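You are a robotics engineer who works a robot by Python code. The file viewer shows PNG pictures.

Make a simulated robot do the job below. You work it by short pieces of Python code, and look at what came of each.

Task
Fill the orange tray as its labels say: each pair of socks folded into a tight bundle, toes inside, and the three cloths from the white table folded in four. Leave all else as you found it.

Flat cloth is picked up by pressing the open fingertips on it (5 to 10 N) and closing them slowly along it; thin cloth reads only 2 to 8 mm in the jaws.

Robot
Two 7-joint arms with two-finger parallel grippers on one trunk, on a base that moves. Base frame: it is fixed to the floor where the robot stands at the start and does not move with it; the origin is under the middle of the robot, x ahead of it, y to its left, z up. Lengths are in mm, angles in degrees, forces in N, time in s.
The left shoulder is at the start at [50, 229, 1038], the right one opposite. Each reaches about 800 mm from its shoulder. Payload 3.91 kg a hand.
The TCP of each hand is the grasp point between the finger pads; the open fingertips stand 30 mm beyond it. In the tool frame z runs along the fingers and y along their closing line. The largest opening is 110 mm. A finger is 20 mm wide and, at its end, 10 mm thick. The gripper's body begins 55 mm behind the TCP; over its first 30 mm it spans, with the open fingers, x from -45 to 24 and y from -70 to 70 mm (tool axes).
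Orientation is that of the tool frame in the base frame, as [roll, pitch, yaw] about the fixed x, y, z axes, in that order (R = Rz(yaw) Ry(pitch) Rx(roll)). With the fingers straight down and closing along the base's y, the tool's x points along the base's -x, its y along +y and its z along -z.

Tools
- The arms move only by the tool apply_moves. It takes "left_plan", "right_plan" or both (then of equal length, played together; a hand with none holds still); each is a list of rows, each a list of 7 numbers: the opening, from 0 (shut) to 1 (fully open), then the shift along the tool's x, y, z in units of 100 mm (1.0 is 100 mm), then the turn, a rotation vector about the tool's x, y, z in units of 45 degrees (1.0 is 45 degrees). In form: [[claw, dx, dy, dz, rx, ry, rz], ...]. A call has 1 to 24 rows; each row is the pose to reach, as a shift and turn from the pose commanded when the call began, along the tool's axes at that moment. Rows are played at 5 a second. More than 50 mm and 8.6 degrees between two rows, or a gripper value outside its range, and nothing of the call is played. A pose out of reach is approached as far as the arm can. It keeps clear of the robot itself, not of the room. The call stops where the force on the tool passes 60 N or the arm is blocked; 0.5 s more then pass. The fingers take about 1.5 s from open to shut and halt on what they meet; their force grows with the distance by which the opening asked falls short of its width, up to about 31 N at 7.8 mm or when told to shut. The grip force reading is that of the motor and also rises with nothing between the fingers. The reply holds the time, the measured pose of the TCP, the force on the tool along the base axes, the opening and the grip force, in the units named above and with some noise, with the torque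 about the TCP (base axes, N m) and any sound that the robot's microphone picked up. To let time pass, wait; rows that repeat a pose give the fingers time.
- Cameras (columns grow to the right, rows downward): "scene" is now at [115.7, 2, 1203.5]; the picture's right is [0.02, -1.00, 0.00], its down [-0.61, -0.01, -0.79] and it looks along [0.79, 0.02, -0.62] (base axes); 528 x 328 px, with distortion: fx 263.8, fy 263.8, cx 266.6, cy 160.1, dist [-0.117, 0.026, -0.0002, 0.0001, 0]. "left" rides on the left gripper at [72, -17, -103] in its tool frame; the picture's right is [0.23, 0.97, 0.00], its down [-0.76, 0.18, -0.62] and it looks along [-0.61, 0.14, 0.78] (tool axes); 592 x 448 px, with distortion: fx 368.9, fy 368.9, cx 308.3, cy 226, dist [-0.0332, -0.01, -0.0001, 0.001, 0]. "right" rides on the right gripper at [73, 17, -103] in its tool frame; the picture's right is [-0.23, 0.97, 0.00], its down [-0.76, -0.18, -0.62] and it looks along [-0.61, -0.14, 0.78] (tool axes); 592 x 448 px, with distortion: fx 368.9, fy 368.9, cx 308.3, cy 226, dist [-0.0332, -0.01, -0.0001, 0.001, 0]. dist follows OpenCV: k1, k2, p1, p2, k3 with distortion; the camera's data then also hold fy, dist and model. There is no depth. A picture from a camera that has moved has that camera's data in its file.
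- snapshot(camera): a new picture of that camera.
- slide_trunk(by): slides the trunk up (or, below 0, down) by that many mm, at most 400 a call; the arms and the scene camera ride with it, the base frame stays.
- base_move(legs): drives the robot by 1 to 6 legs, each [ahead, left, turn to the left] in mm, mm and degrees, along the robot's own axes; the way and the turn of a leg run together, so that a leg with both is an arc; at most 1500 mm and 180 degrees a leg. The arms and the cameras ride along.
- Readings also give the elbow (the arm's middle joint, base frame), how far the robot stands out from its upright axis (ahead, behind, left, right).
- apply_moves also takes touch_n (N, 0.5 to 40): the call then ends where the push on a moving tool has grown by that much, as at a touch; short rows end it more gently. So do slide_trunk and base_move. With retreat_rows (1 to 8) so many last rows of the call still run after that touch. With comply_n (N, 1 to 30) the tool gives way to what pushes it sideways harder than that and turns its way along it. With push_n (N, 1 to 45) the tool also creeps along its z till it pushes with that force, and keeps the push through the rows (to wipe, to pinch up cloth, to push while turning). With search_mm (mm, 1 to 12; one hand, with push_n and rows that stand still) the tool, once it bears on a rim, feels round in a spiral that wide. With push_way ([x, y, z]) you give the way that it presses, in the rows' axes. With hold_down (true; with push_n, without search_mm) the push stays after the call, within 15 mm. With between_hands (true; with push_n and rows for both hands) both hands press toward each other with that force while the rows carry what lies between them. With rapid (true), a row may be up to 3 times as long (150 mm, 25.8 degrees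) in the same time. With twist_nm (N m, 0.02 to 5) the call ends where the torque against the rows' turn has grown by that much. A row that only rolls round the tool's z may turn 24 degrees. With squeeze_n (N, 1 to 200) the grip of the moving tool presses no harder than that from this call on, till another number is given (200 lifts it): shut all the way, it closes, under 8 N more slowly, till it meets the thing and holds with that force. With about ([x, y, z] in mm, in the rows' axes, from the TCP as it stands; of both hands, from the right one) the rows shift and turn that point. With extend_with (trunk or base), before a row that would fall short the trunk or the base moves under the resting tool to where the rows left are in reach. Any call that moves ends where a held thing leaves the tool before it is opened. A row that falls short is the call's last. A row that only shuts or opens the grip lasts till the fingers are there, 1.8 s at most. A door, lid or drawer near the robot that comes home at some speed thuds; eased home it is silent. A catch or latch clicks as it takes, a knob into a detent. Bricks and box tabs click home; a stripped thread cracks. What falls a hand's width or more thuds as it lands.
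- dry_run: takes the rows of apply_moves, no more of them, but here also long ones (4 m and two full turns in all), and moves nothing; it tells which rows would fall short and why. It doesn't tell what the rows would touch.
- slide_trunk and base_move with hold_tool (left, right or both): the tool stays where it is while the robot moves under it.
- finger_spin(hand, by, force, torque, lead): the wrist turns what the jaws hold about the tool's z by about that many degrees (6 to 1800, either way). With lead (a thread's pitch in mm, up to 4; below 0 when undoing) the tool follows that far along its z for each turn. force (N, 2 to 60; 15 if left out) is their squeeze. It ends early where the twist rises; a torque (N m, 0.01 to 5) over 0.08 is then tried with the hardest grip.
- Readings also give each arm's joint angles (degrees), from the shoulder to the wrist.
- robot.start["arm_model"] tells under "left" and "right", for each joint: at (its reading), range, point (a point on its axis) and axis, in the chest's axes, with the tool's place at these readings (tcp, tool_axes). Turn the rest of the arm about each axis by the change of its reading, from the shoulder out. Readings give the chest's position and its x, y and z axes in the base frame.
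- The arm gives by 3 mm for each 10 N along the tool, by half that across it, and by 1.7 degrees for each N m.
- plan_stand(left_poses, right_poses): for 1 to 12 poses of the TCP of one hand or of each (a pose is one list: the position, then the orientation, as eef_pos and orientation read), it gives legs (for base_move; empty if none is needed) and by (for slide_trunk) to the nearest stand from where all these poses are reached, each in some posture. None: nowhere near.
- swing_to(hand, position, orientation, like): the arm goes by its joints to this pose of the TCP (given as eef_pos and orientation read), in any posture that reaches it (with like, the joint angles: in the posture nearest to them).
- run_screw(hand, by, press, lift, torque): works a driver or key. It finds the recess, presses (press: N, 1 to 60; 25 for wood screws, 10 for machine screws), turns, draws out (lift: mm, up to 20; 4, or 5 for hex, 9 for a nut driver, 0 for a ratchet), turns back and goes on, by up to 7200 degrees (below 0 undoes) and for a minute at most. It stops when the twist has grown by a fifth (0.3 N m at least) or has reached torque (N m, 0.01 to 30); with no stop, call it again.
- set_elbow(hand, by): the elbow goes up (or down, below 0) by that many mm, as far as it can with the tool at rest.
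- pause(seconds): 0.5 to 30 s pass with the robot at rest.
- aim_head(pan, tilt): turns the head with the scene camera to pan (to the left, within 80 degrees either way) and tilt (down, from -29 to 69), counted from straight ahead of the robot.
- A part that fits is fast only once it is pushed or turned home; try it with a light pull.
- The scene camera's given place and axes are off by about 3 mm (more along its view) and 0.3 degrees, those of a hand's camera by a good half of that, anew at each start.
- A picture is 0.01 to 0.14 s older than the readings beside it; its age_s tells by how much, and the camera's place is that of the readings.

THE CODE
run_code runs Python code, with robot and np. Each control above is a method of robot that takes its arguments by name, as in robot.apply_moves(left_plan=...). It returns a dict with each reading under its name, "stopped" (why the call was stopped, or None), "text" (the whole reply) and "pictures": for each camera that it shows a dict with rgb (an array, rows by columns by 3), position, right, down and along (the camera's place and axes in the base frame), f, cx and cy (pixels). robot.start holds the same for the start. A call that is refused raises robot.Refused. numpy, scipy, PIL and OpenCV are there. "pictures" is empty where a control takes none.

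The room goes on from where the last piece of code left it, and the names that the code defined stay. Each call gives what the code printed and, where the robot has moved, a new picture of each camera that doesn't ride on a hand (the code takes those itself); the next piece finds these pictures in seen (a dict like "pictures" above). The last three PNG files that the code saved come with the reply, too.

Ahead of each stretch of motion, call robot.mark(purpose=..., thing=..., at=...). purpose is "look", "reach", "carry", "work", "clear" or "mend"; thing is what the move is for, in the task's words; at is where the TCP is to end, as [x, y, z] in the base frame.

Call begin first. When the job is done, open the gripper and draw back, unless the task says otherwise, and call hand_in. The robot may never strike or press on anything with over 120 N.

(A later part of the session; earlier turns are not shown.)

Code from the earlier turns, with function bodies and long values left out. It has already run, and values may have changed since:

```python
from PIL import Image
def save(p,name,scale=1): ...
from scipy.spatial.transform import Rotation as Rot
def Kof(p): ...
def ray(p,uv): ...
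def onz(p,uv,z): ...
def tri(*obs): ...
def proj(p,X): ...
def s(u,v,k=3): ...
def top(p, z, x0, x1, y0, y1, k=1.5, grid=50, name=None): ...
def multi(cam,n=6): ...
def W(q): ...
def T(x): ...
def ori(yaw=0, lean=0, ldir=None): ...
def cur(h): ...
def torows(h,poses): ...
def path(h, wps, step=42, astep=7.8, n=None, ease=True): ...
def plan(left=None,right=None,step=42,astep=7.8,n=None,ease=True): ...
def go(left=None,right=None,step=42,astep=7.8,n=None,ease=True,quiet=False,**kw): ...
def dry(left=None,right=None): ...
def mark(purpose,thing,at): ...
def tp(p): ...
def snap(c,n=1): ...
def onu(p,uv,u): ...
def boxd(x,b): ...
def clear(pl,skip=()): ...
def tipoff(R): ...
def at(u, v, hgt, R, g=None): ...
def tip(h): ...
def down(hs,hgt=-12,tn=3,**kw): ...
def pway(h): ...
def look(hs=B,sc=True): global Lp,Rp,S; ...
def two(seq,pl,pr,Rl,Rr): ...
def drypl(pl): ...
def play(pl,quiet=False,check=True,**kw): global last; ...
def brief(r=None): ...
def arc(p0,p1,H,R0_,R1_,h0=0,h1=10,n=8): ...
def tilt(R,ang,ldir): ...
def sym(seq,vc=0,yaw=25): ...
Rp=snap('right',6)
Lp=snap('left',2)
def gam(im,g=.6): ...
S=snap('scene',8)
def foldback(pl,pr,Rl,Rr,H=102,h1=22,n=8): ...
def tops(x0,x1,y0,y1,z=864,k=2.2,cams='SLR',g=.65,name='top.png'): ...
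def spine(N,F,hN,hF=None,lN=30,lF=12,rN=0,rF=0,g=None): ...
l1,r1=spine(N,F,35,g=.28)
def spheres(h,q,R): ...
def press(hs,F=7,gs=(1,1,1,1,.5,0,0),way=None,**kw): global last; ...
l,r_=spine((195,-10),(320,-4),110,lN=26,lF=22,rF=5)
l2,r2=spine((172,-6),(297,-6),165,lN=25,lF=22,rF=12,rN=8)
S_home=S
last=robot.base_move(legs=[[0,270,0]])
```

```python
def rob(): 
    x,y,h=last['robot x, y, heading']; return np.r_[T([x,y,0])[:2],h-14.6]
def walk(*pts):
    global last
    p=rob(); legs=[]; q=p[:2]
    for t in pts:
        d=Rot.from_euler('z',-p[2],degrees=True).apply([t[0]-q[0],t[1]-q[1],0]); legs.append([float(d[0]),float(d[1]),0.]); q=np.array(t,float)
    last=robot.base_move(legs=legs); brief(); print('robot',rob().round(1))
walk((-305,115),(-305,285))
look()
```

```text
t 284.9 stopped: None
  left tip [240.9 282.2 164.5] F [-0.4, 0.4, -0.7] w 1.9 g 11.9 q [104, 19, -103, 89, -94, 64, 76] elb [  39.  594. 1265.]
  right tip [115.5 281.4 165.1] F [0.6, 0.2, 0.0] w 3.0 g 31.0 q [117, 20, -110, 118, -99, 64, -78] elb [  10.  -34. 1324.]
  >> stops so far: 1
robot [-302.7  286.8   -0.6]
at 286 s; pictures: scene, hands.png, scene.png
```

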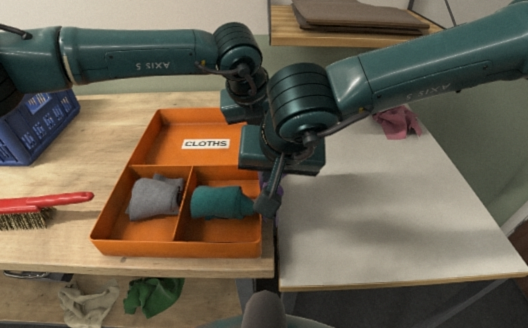

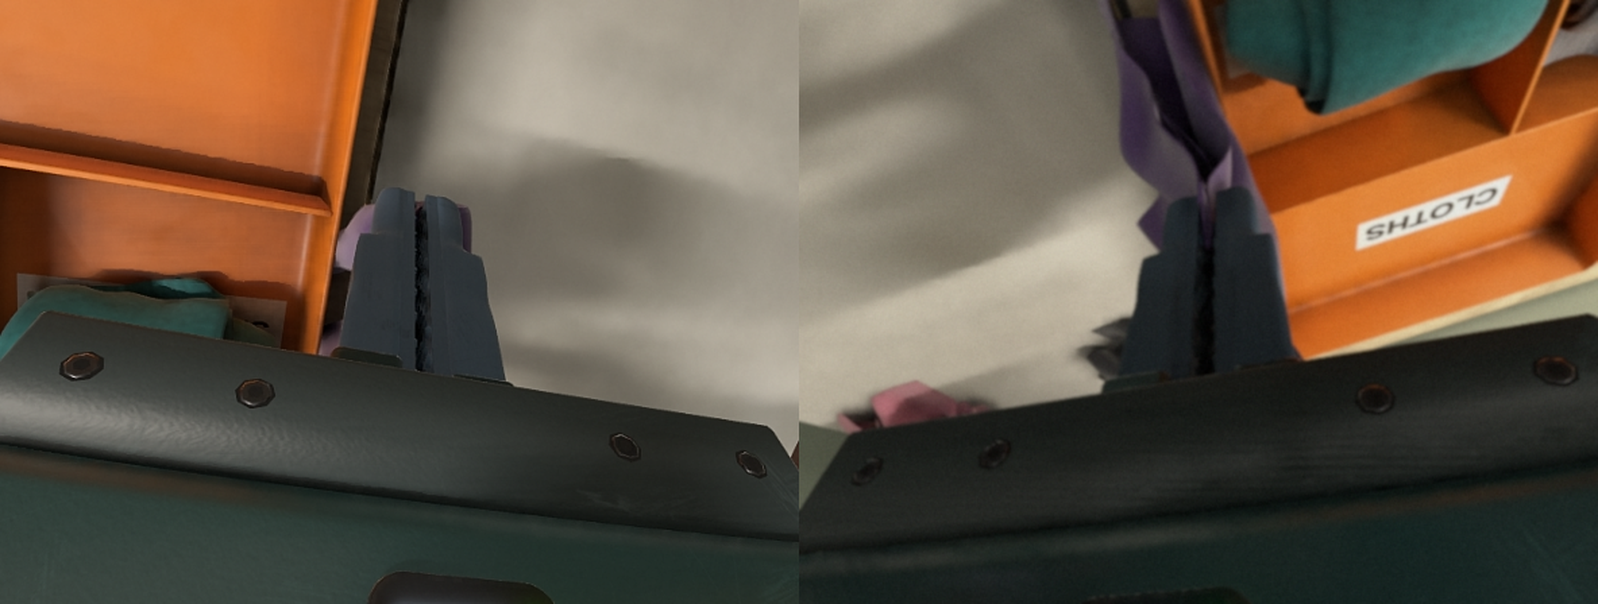

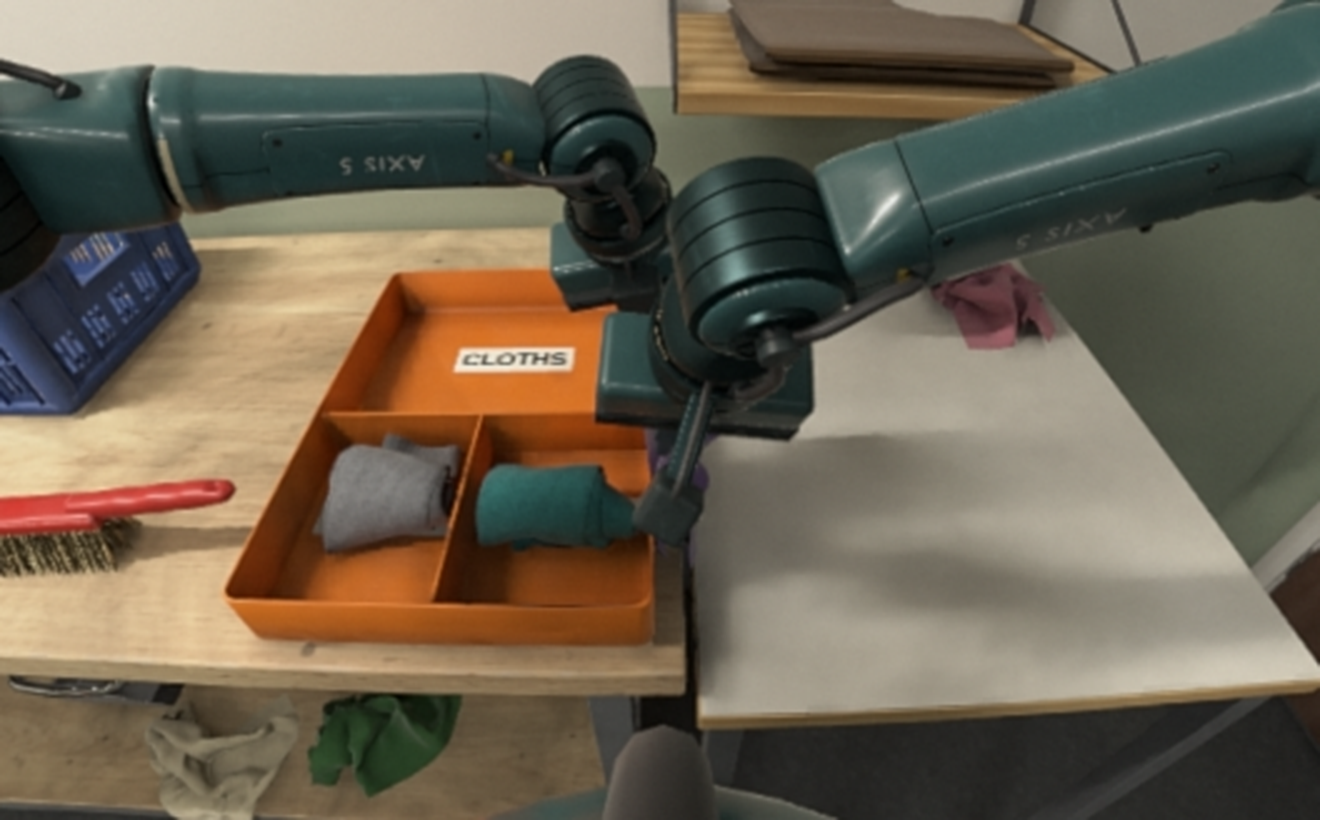

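```python
Sh=dict(S_home);Sh['position']=np.array([-136.25,-0.99,1347.])
print(tri((Sh,s(378,128)),(S,s(676,91,2.5))),tri((Sh,s(385,163)),(S,s(677,113,2.5))))
for nm,uv in dict(BL=(393,272),ML=(320,413),MM=(480,415),FL=(224,596),FR=(652,600)).items(): print(nm,onz(S,s(*uv,2.5),960).round())
print('floor back',onz(S,s(410,310,2.5),904).round())
def sp(u,v,h,L=125,a=0,**kw):
    d=np.array([np.cos(np.radians(a)),np.sin(np.radians(a))]); c=np.array([u,v])
    return spine(c-d*L/2,c+d*L/2,h,**kw)
seq=[sp(230,272,172,lN=25,lF=24,rF=22,rN=8),sp(335,272,172,lN=25,lF=26,rF=30,rN=8),sp(338,330,158,lN=25,lF=25,rF=22,rN=8),sp(338,380,125,lN=24,lF=24,rF=12,rN=8),sp(338,420,95,lN=23,lF=23,rF=6,rN=10),sp(338,445,72,lN=22,lF=22,rF=0,rN=10)]
wl=[a for a,b in seq];wr=[b for a,b in seq]
pl=plan(wl,wr,step=20);print(clear(pl));print(drypl(pl))
```

```text
(array([ 387.3,  274. , 1188.8]), [2.1, 2.1]) (array([ 381.2,  273. , 1169.7]), [0.1, 0.1])
BL [478. 605. 960.]
ML [233. 598. 960.]
MM [230. 448. 960.]
FL [ 43. 598. 960.]
FR [ 46. 295. 960.]
floor back [480. 599. 904.]
{'l:shelf': (11, 8), 'l:tray': (-14, 18), 'l:bench': (36, 19), 'r:tray': (-14, 18), 'r:bench': (36, 19), 'hands': (20, 19)}
every row is in reach
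at 286 s; pictures: scene
```

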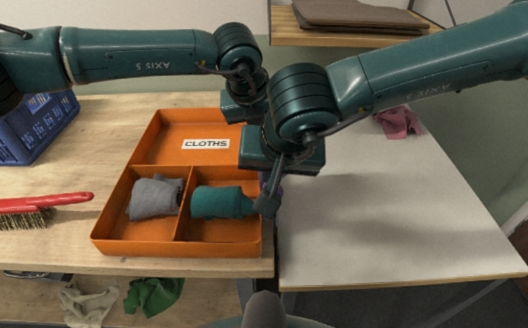

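```python
BOX={'shelf':([382,-175,1165],[720,277,1260]),'socks':([40,293,860],[235,600,966]),'trayR':([40,293,860],[480,298,962]),'trayL':([40,596,860],[480,603,962]),'trayB':([476,293,860],[482,603,962]),'bench':([25,268,800],[700,1500,901]),'wall':([695,-1000,0],[800,1500,2000])}
seq=[sp(230,274,168,lN=25,lF=24,rF=24,rN=6),sp(326,284,160,lN=26,lF=28,rF=36,rN=4),sp(332,330,152,lN=26,lF=26,rF=26,rN=6),sp(336,380,122,lN=25,lF=24,rF=14,rN=8),sp(336,420,95,lN=24,lF=22,rF=6,rN=10),sp(336,445,72,lN=23,lF=21,rF=0,rN=10)]
wl=[a for a,b in seq];wr=[b for a,b in seq]
pl=plan(wl,wr,step=20);print(clear(pl));print(drypl(pl))
```

```text
{'l:shelf': (30, 8), 'l:socks': (66, 0), 'l:trayR': (58, 8), 'l:trayB': (61, 16), 'l:bench': (36, 17), 'r:socks': (15, 17), 'r:trayR': (60, 9), 'r:bench': (36, 17), 'hands': (20, 7)}
every row is in reach
at 286 s; pictures: scene
```

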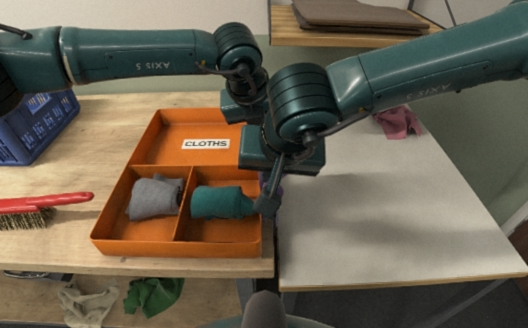

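```python
play(pl)
look()
Image.fromarray(np.hstack([gam(Lp['rgb']),gam(Rp['rgb'])])).resize((1600,605),Image.LANCZOS).save('hands.png')
```

```text
t 290.4 stopped: None
  left tip [398.9 444.3  72.2] F [-0.2, 0.0, -0.5] w 1.9 g 11.8 q [89, 13, -102, 40, -92, 62, 30] elb [  54.  563. 1186.]
  right tip [273.3 444.4  72.4] F [0.6, -0.1, 0.1] w 3.0 g 31.3 q [92, -17, -110, 47, -92, 58, -110] elb [  34.  163. 1201.]
  >> stops so far: 1
at 290 s; pictures: scene, scene.png, hands.png
```

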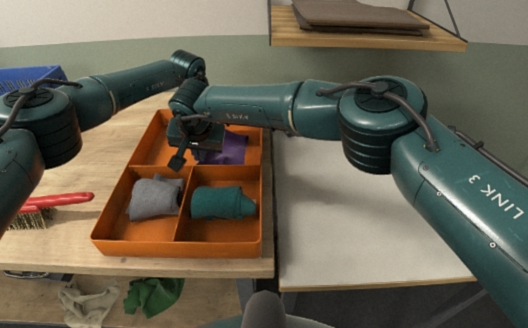

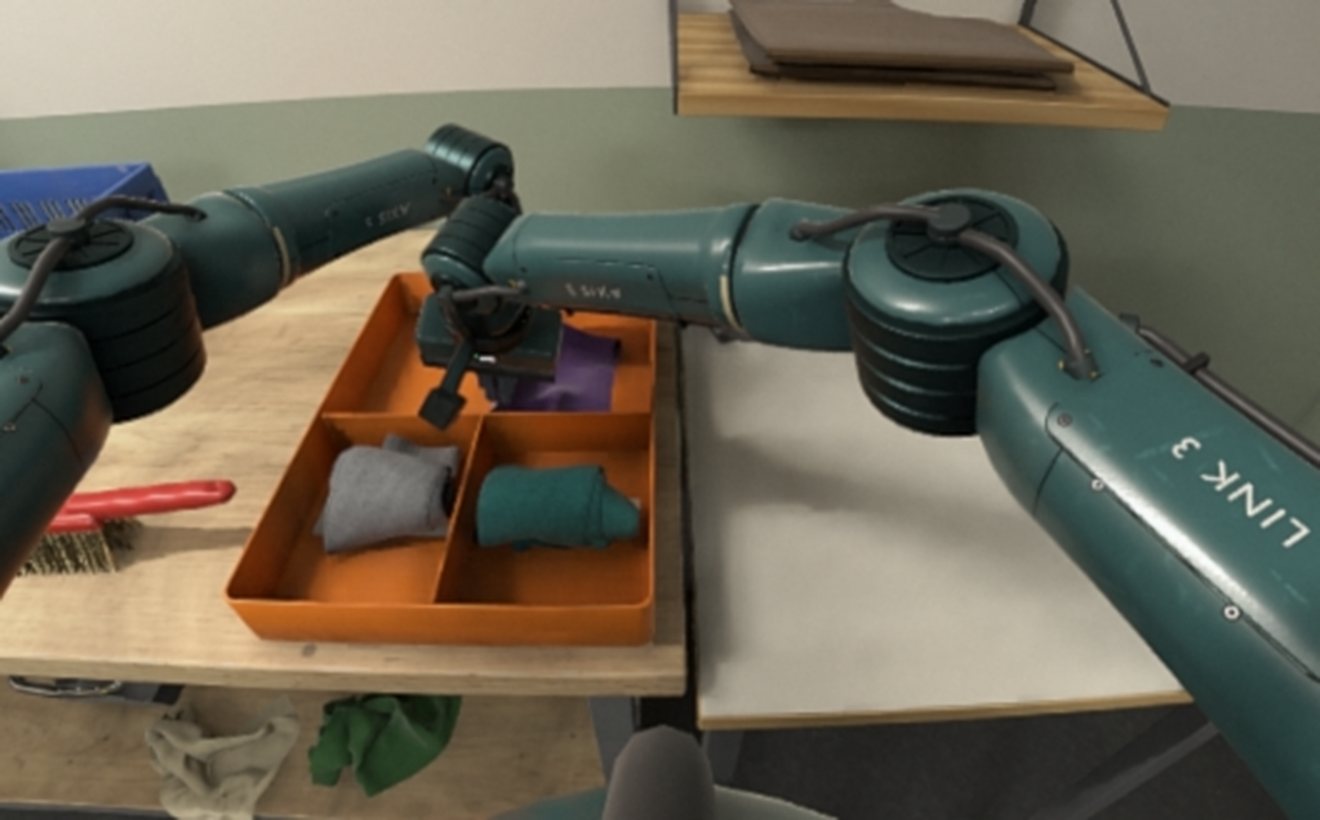

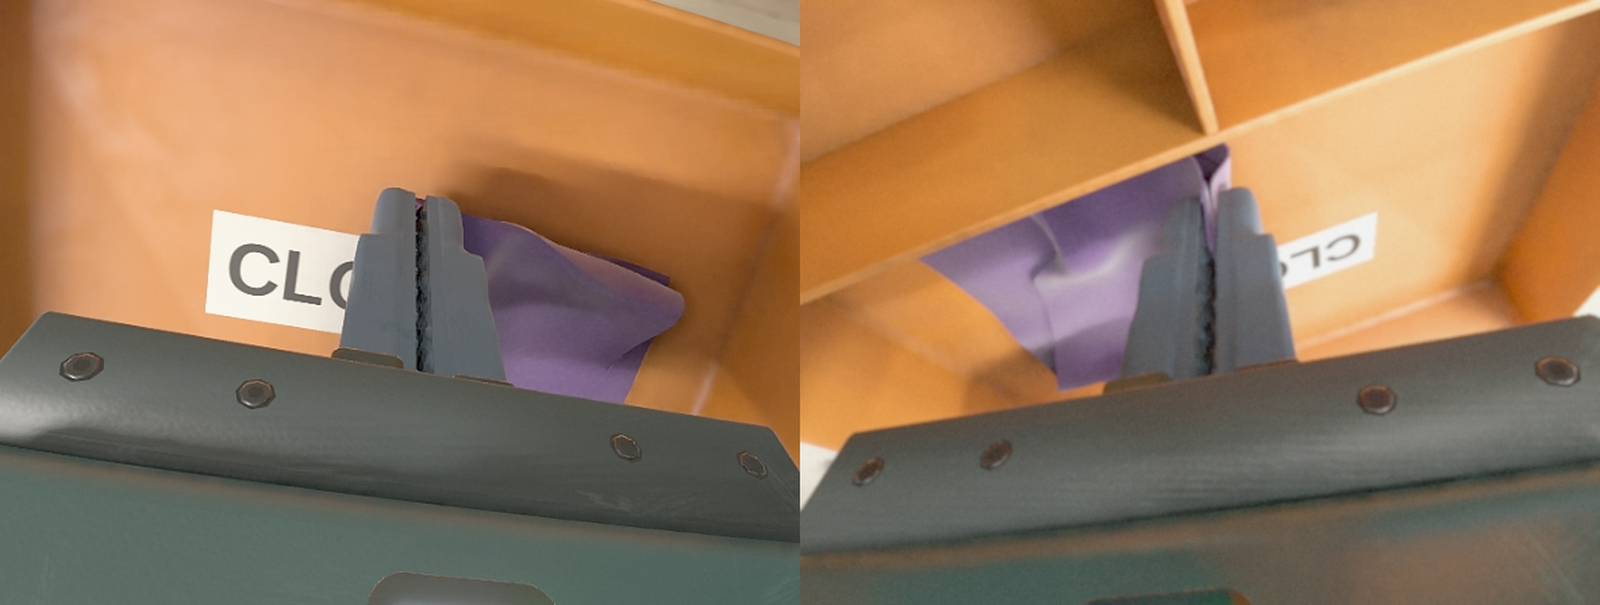

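```python
l,r_=sp(343,456,50,lN=22,lF=22,rF=10,rN=2)
print(clear(plan([l],[r_])))
go([l],[r_],step=10,touch_n=4)
mark('clear','purple cloth',at(405,480,150,l[1])[0])
go([(None,None,.2)],[(None,None,.2)],n=1,quiet=True)
l1,r1=sp(343,470,80,lN=22,lF=22,rF=10,rN=4)
l2=at(385,440,170,ori(-10,38),.25);r2=at(215,250,190,ori(150,15,20),.25)
r1b=at(270,450,130,r1[1])
print(clear(plan([l1,at(405,480,120,l1[1]),l2],[r1,r1b,r2])))
go([l1,at(405,480,120,l1[1]),l2],[r1,r1b,r2],step=30)
look(['left'])
tops(220,490,280,620,z=908,cams='SL',k=2.6)
```

```text
{'l:trayL': (53, 1), 'l:trayB': (55, 1), 'l:bench': (14, 1), 'l:table': (53, 1), 'r:socks': (15, 0), 'r:bench': (14, 1), 'r:table': (53, 1), 'hands': (21, 1)}
Traceback (most recent call last):
  File "code80", line 4, in <module>
    go([l],[r_],step=10,touch_n=4)
    ~~^^^^^^^^^^^^^^^^^^^^^^^^^^^^
  File "code5", line 62, in go
    return play(plan(left,right,step,astep,n,ease),quiet=quiet,**kw)
  File "code20", line 9, in play
    if 'every row is in reach' not in t: raise Exception(t)
                                         ^^^^^^^^^^^^^^^^^^
Exception: right hand would fall short: row 3, 4 (row 3: joint 2 at its end (1 is at the shoulder); short by 7.0 mm and 2.0 degrees; no clear posture reaches the last pose from here; it does with the base 100.0 mm ahead and 0.0 to the left; it does with the tool turned by [27.0, 7.0, 11.0] degrees about the base axes; with extend_with the robot looks for a place from which the rows are in reach)
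at 290 s; pictures: scene
```

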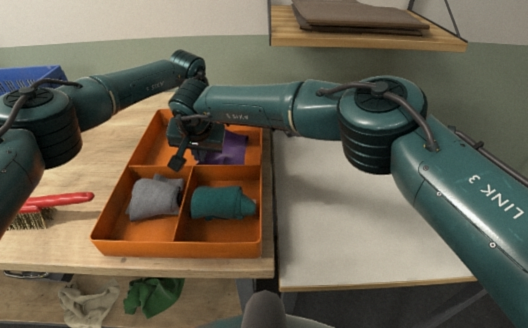

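```python
l,r_=sp(341,452,50,lN=22,lF=22,rF=8,rN=12)
print(clear(plan([l],[r_])))
go([l],[r_],step=10,touch_n=4)
mark('clear','purple cloth',at(405,480,150,l[1])[0])
go([(None,None,.22)],[(None,None,.22)],n=1,quiet=True)
wl=[at(403,460,80,l[1]),at(403,470,120,l[1]),at(385,440,165,ori(-10,38),.25)]
wr=[at(279,455,80,r_[1]),at(272,445,135,r_[1]),at(215,270,190,ori(150,15,20),.25)]
print(clear(plan(wl,wr)))
go(wl,wr,step=30)
look(['left'])
tops(220,490,280,620,z=908,cams='SL',k=2.6)
```

```text
{'l:trayL': (61, 1), 'l:trayB': (57, 1), 'l:bench': (14, 1), 'l:table': (53, 1), 'r:socks': (6, 1), 'r:trayR': (63, 1), 'r:bench': (14, 1), 'r:table': (53, 1), 'hands': (25, 0)}
t 291.9 stopped: None
  left tip [403.4 452.2  50.5] F [-0.3, -0.1, 1.0] w 1.9 g 11.9 q [85, 16, -98, 38, -87, 58, 25] elb [  49.  578. 1167.]
  right tip [278.6 452.4  50.1] F [0.8, -0.3, 0.6] w 3.0 g 31.2 q [88, -19, -109, 41, -92, 56, -114] elb [  31.  173. 1180.]
  >> stops so far: 1
{'l:trayL': (64, 0), 'l:trayB': (57, 0), 'l:bench': (26, 0), 'l:table': (65, 0), 'r:socks': (19, 0), 'r:bench': (33, 0), 'hands': (23, 1)}
t 295.2 stopped: None
  left tip [384.7 438.4 165.4] F [-0.1, 0.1, -0.7] w 27.0 g 0.0 q [100, 29, -105, 73, -104, 52, 43] elb [  25.  649. 1237.]
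  right tip [215.9 268.2 189.6] F [0.5, 0.0, 0.1] w 27.4 g 0.0 q [110, 17, -105, 87, -81, 72, -82] elb [  26.  -19. 1295.]
  >> stops so far: 1
at 295 s; pictures: scene, hands.png, scene.png, top.png
```

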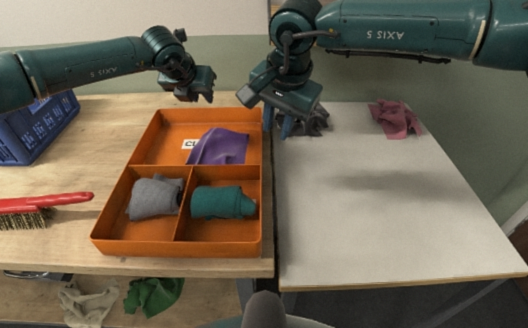

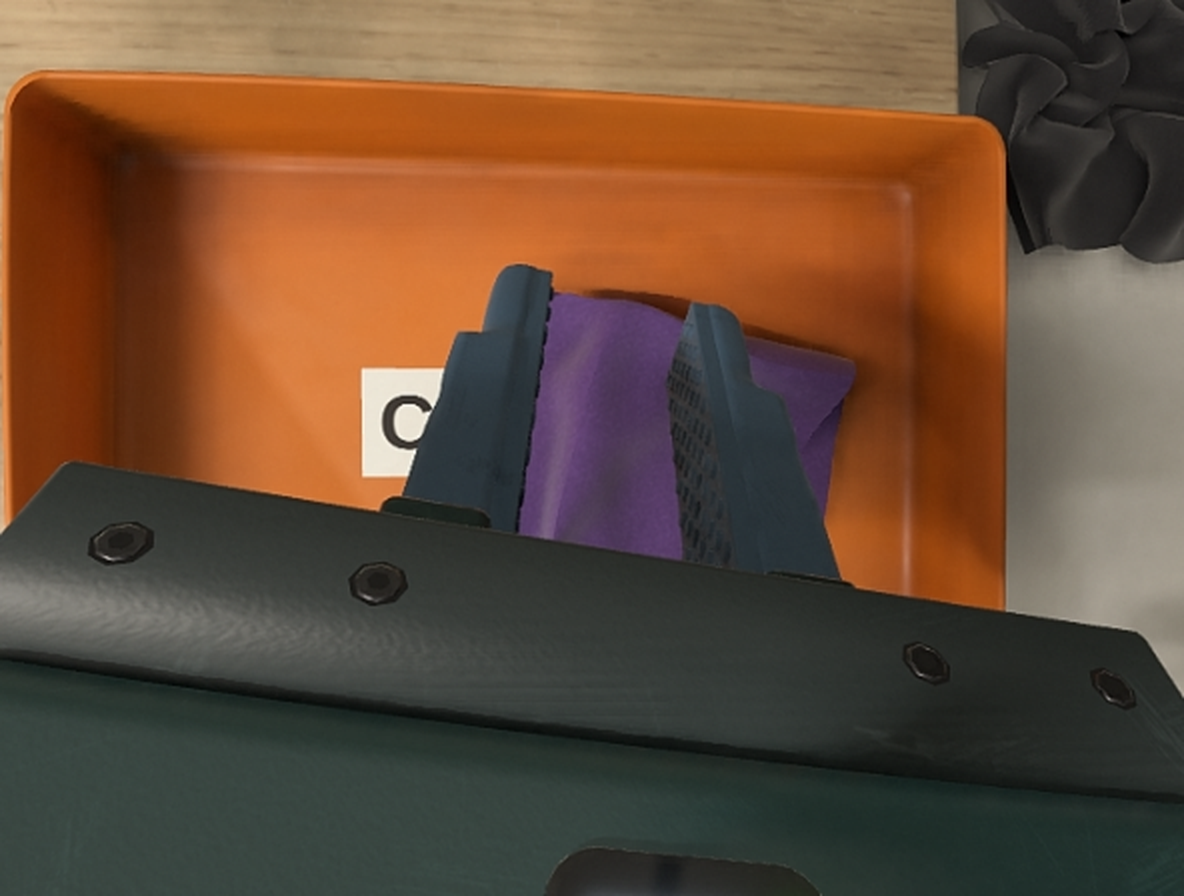

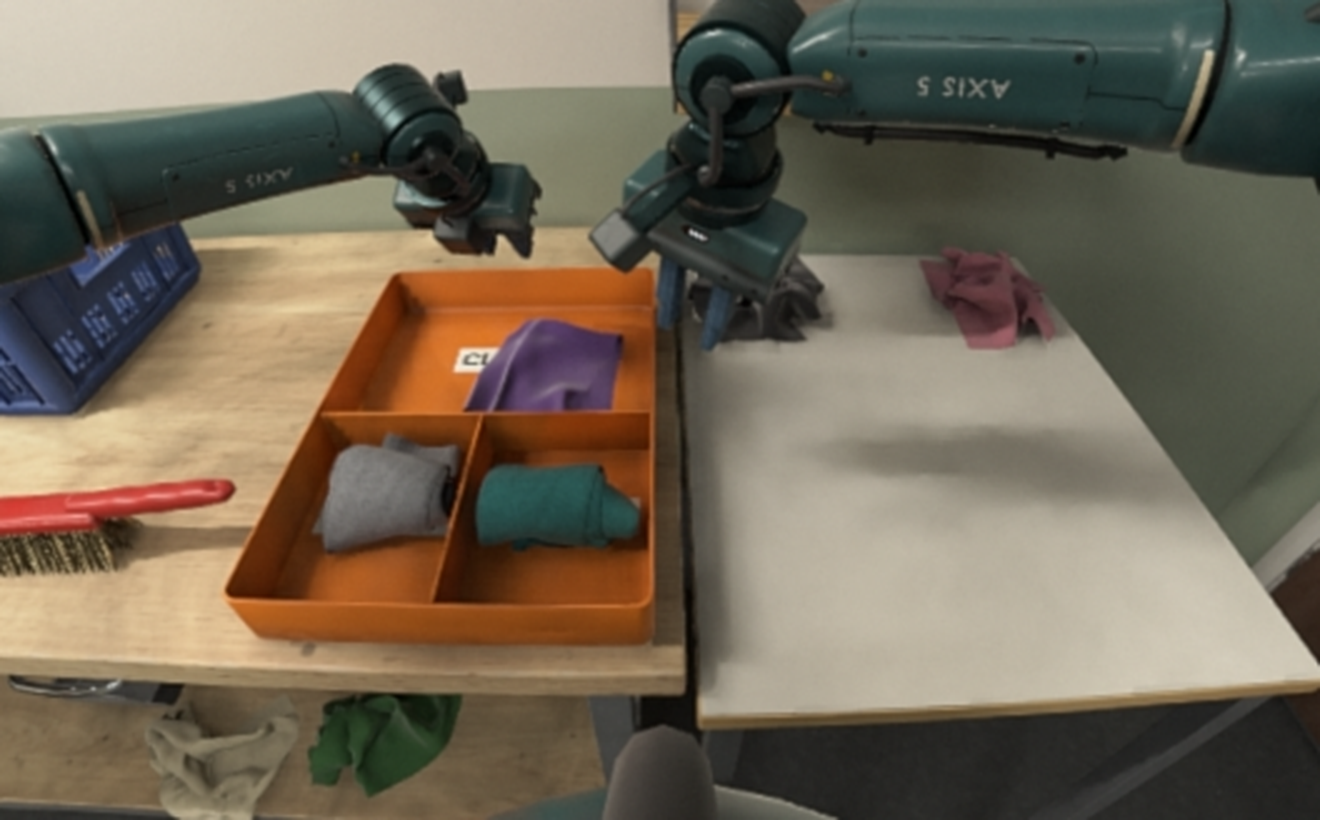

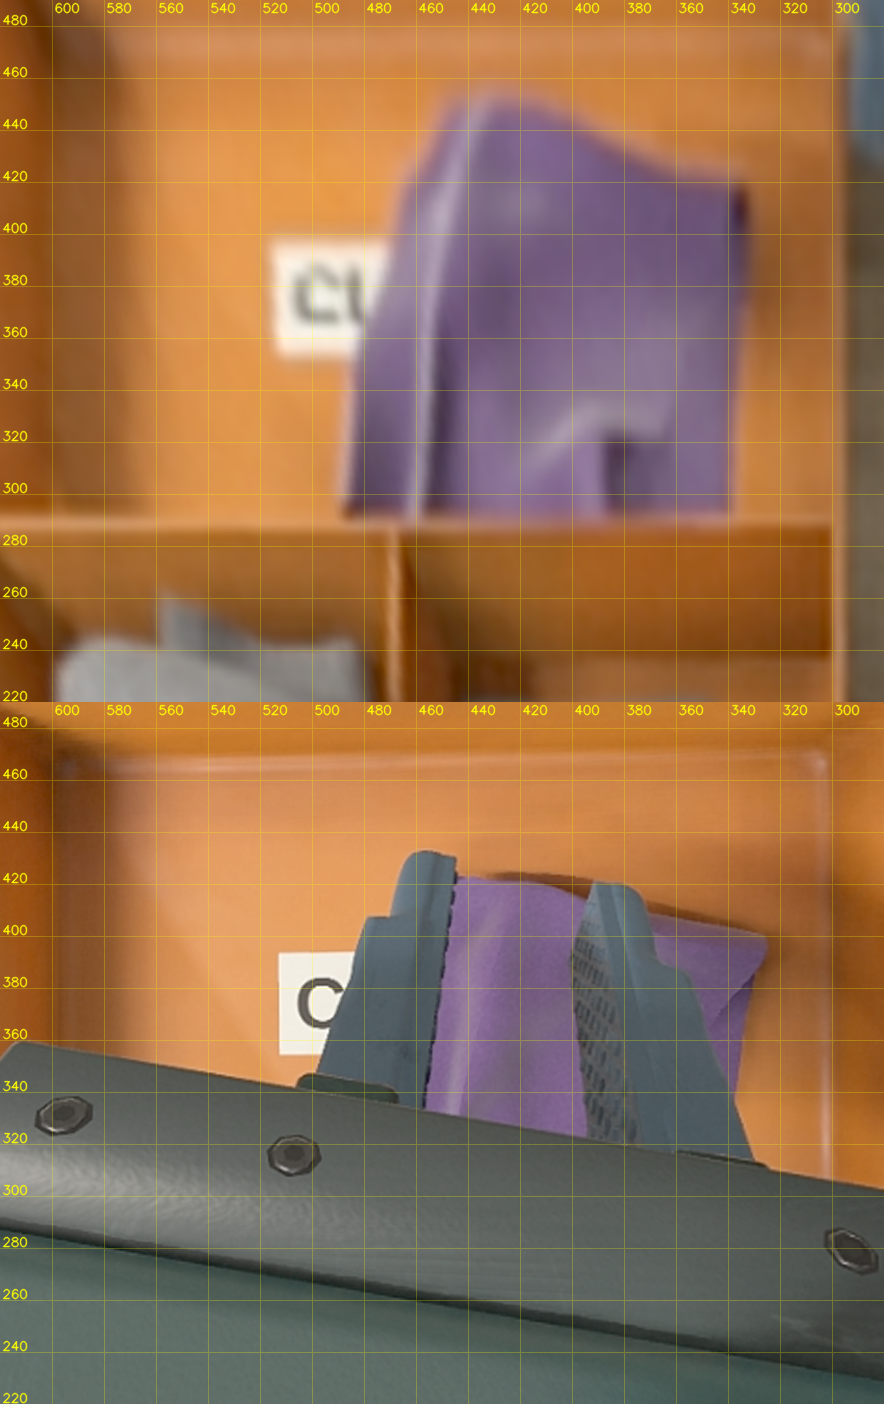

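```python
wl=[at(262,440,175,ori(-8,42),.25)];wr=[at(170,130,170,ori(110,15,50),.25)]
print(clear(plan(wl,wr)))
mark('look','purple cloth in the tray',wl[-1][0])
go(wl,wr)
look(['left'],sc=False)
Image.fromarray(gam(Lp['rgb'])).resize((1184,896),Image.LANCZOS).save('hands.png')
tops(220,450,290,530,z=910,cams='L',k=4)
```

```text
{}
t 297.2 stopped: None
  left tip [261.9 441.7 175.2] F [0.0, 0.1, -0.7] w 27.0 g 0.1 q [106, 45, -107, 111, -121, 60, 70] elb [ -26.  720. 1252.]
  right tip [169.9 130.8 170.6] F [0.1, 0.0, 0.3] w 27.4 g 0.0 q [113, 45, -109, 107, -78, 68, -52] elb [ -43. -150. 1278.]
  >> stops so far: 1
at 297 s; pictures: scene, hands.png, top.png
```

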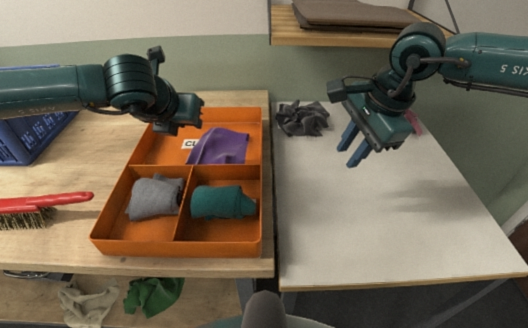

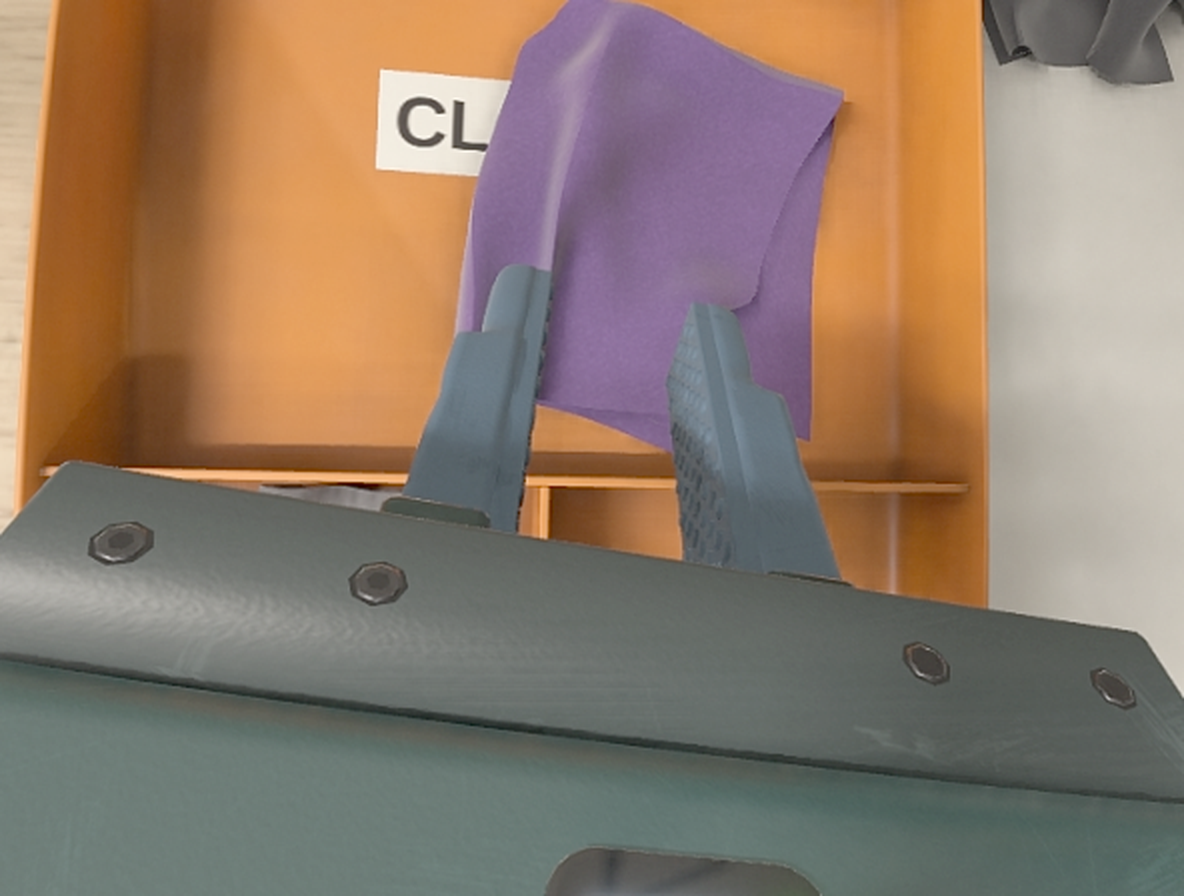

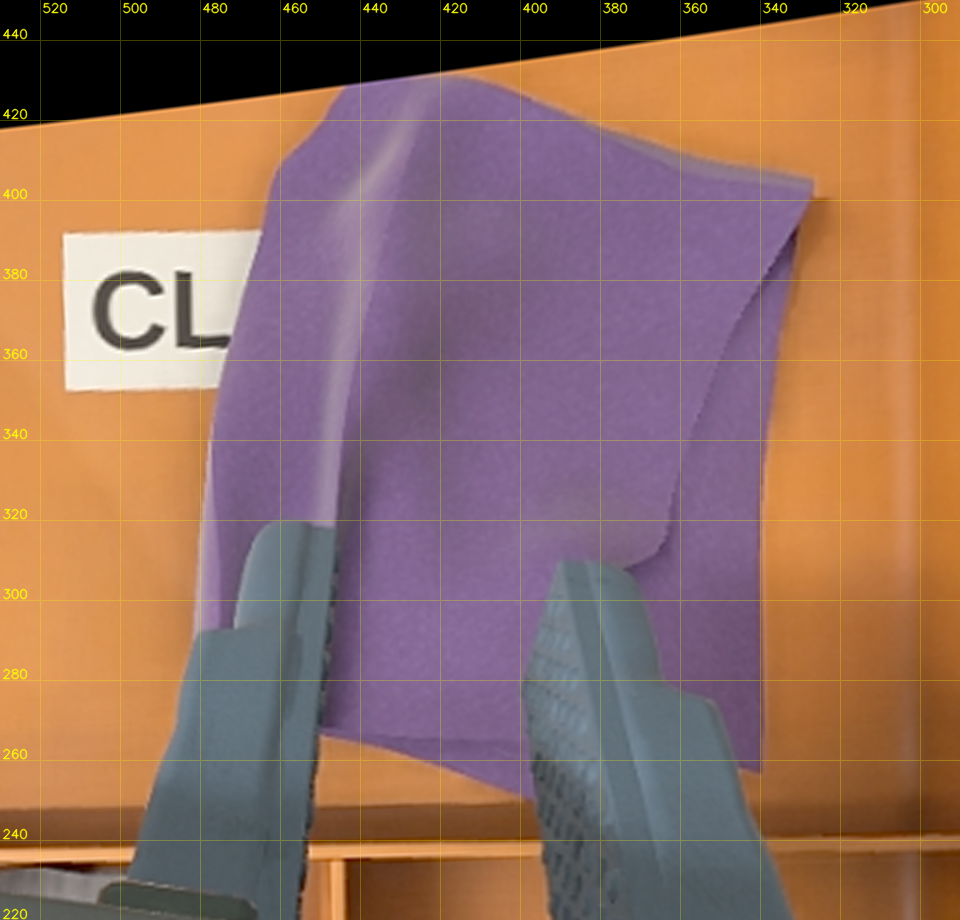

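```python
RL=ori(0,24)
wl=[at(282,398,110,RL,.5)]
print(clear(plan(wl,None)))
mark('mend','top corner of the purple cloth',at(280,398,45,RL)[0])
go(wl,None)
look(['left'],sc=False)
Image.fromarray(gam(Lp['rgb'])).resize((1184,896),Image.LANCZOS).save('hands.png')
tops(220,380,300,500,z=910,cams='L',k=5)
```

```text
{'l:socks': (39, 3)}
t 298.5 stopped: None
  left tip [281.8 397.8 109.5] F [-0.2, 0.3, -0.6] w 55.5 g 0.0 q [100, 27, -107, 87, -103, 66, 65] elb [  30.  638. 1236.]
  right tip [170.2 131.  170.3] F [0.3, -0.1, 0.2] w 27.4 g 0.1 q [112, 45, -109, 107, -78, 68, -52] elb [ -42. -150. 1278.]
  >> stops so far: 1
at 298 s; pictures: scene, hands.png, top.png
```

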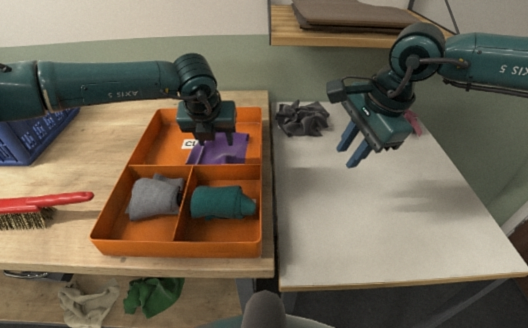

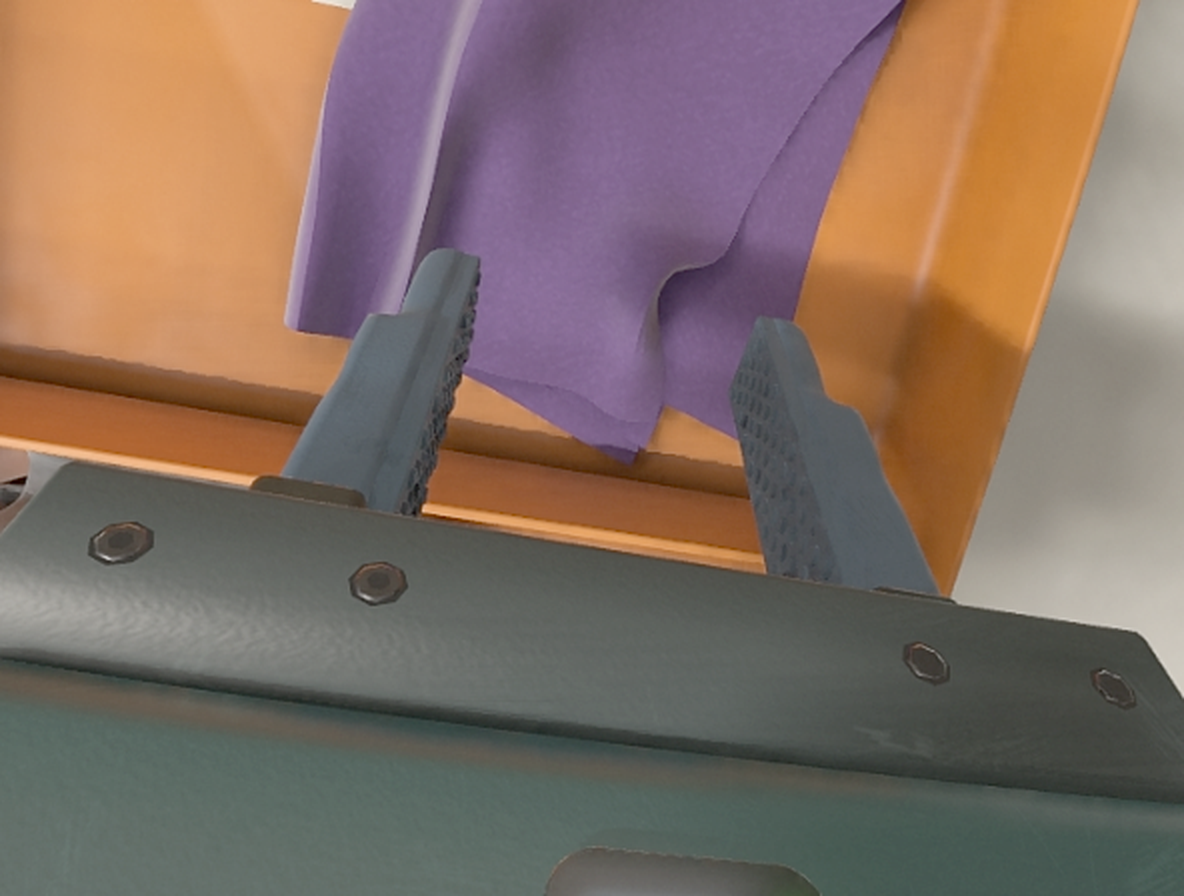

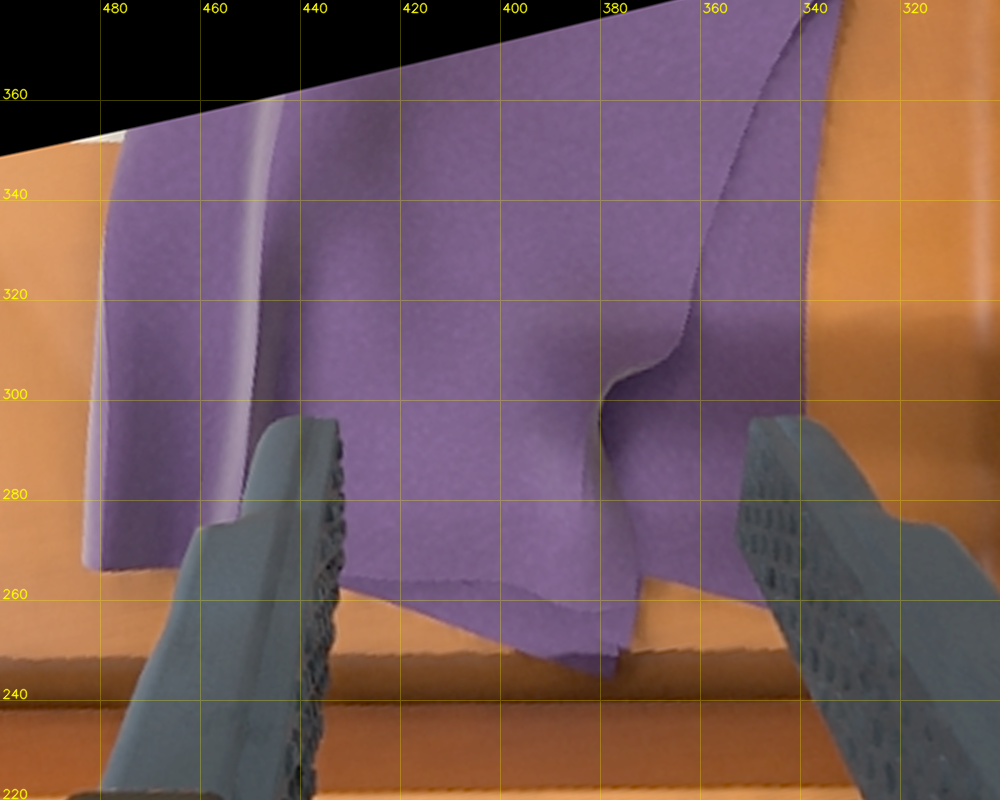

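```python
RL=ori(0,2)
go([at(259,395,100,RL,.24),at(258,395,62,RL,.24)],None,step=20,quiet=True)
down(['left'],hgt=35,quiet=True);print(tip('left'))
press(['left'],F=8,gs=[1,1,1,1,.6,.3,0,0])
look(['left'],sc=False)
Image.fromarray(gam(Lp['rgb'])).resize((1184,896),Image.LANCZOS).save('hands.png')
```

```text
[258.13421561 394.83369471  44.06015662]
t 304.5 stopped: None
  left tip [258.7 394.9  43.1] F [-0.1, 0.7, 8.0] w 1.9 g 18.4 q [90, 20, -105, 70, -86, 75, 50] elb [  44.  603. 1193.]
  right tip [169.6 130.7 170.6] F [0.4, 0.0, 0.4] w 27.4 g 0.0 q [112, 45, -109, 107, -78, 68, -52] elb [ -42. -150. 1278.]
  >> stops so far: 1
at 305 s; pictures: scene, hands.png
```

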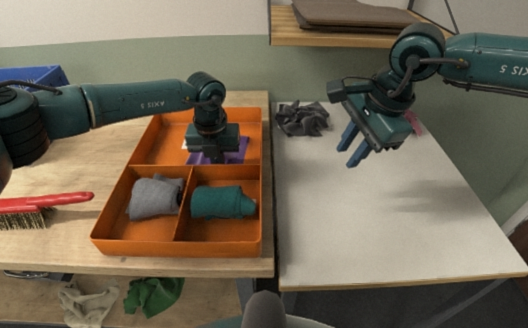

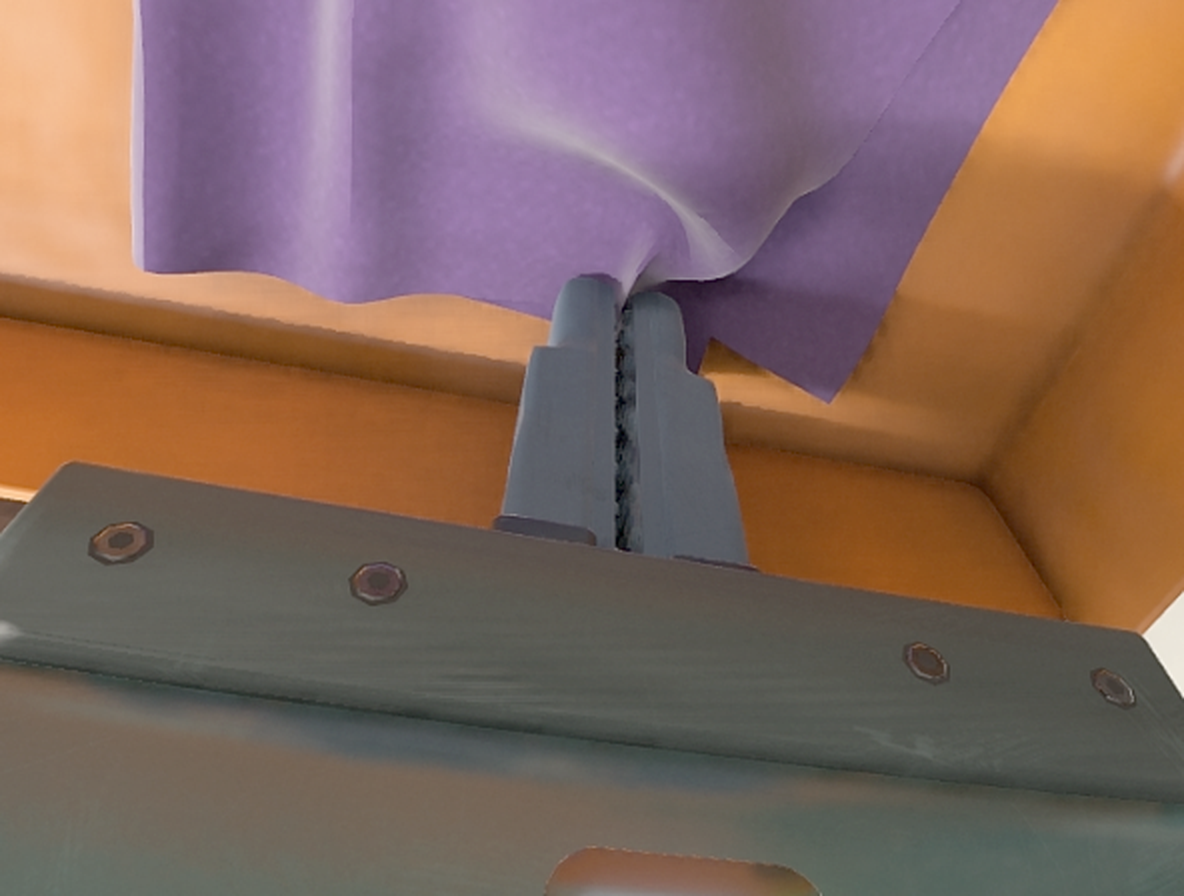

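```python
go([at(260,392,54,RL),at(262,368,52,RL)],None,step=7)
look(['left'],sc=False)
Image.fromarray(gam(Lp['rgb'])).resize((1184,896),Image.LANCZOS).save('hands.png')
tops(220,460,290,510,z=908,cams='SL',k=3)
```

```text
t 306.4 stopped: None
  left tip [262.  369.2  47.6] F [-0.5, 0.4, -0.6] w 1.9 g 18.4 q [90, 16, -104, 65, -85, 77, 50] elb [  51.  579. 1192.]
  right tip [170.3 130.9 170.4] F [0.2, -0.1, 0.4] w 27.4 g 0.0 q [112, 45, -109, 107, -78, 68, -52] elb [ -42. -150. 1278.]
  >> stops so far: 1
at 306 s; pictures: scene, hands.png, top.png
```

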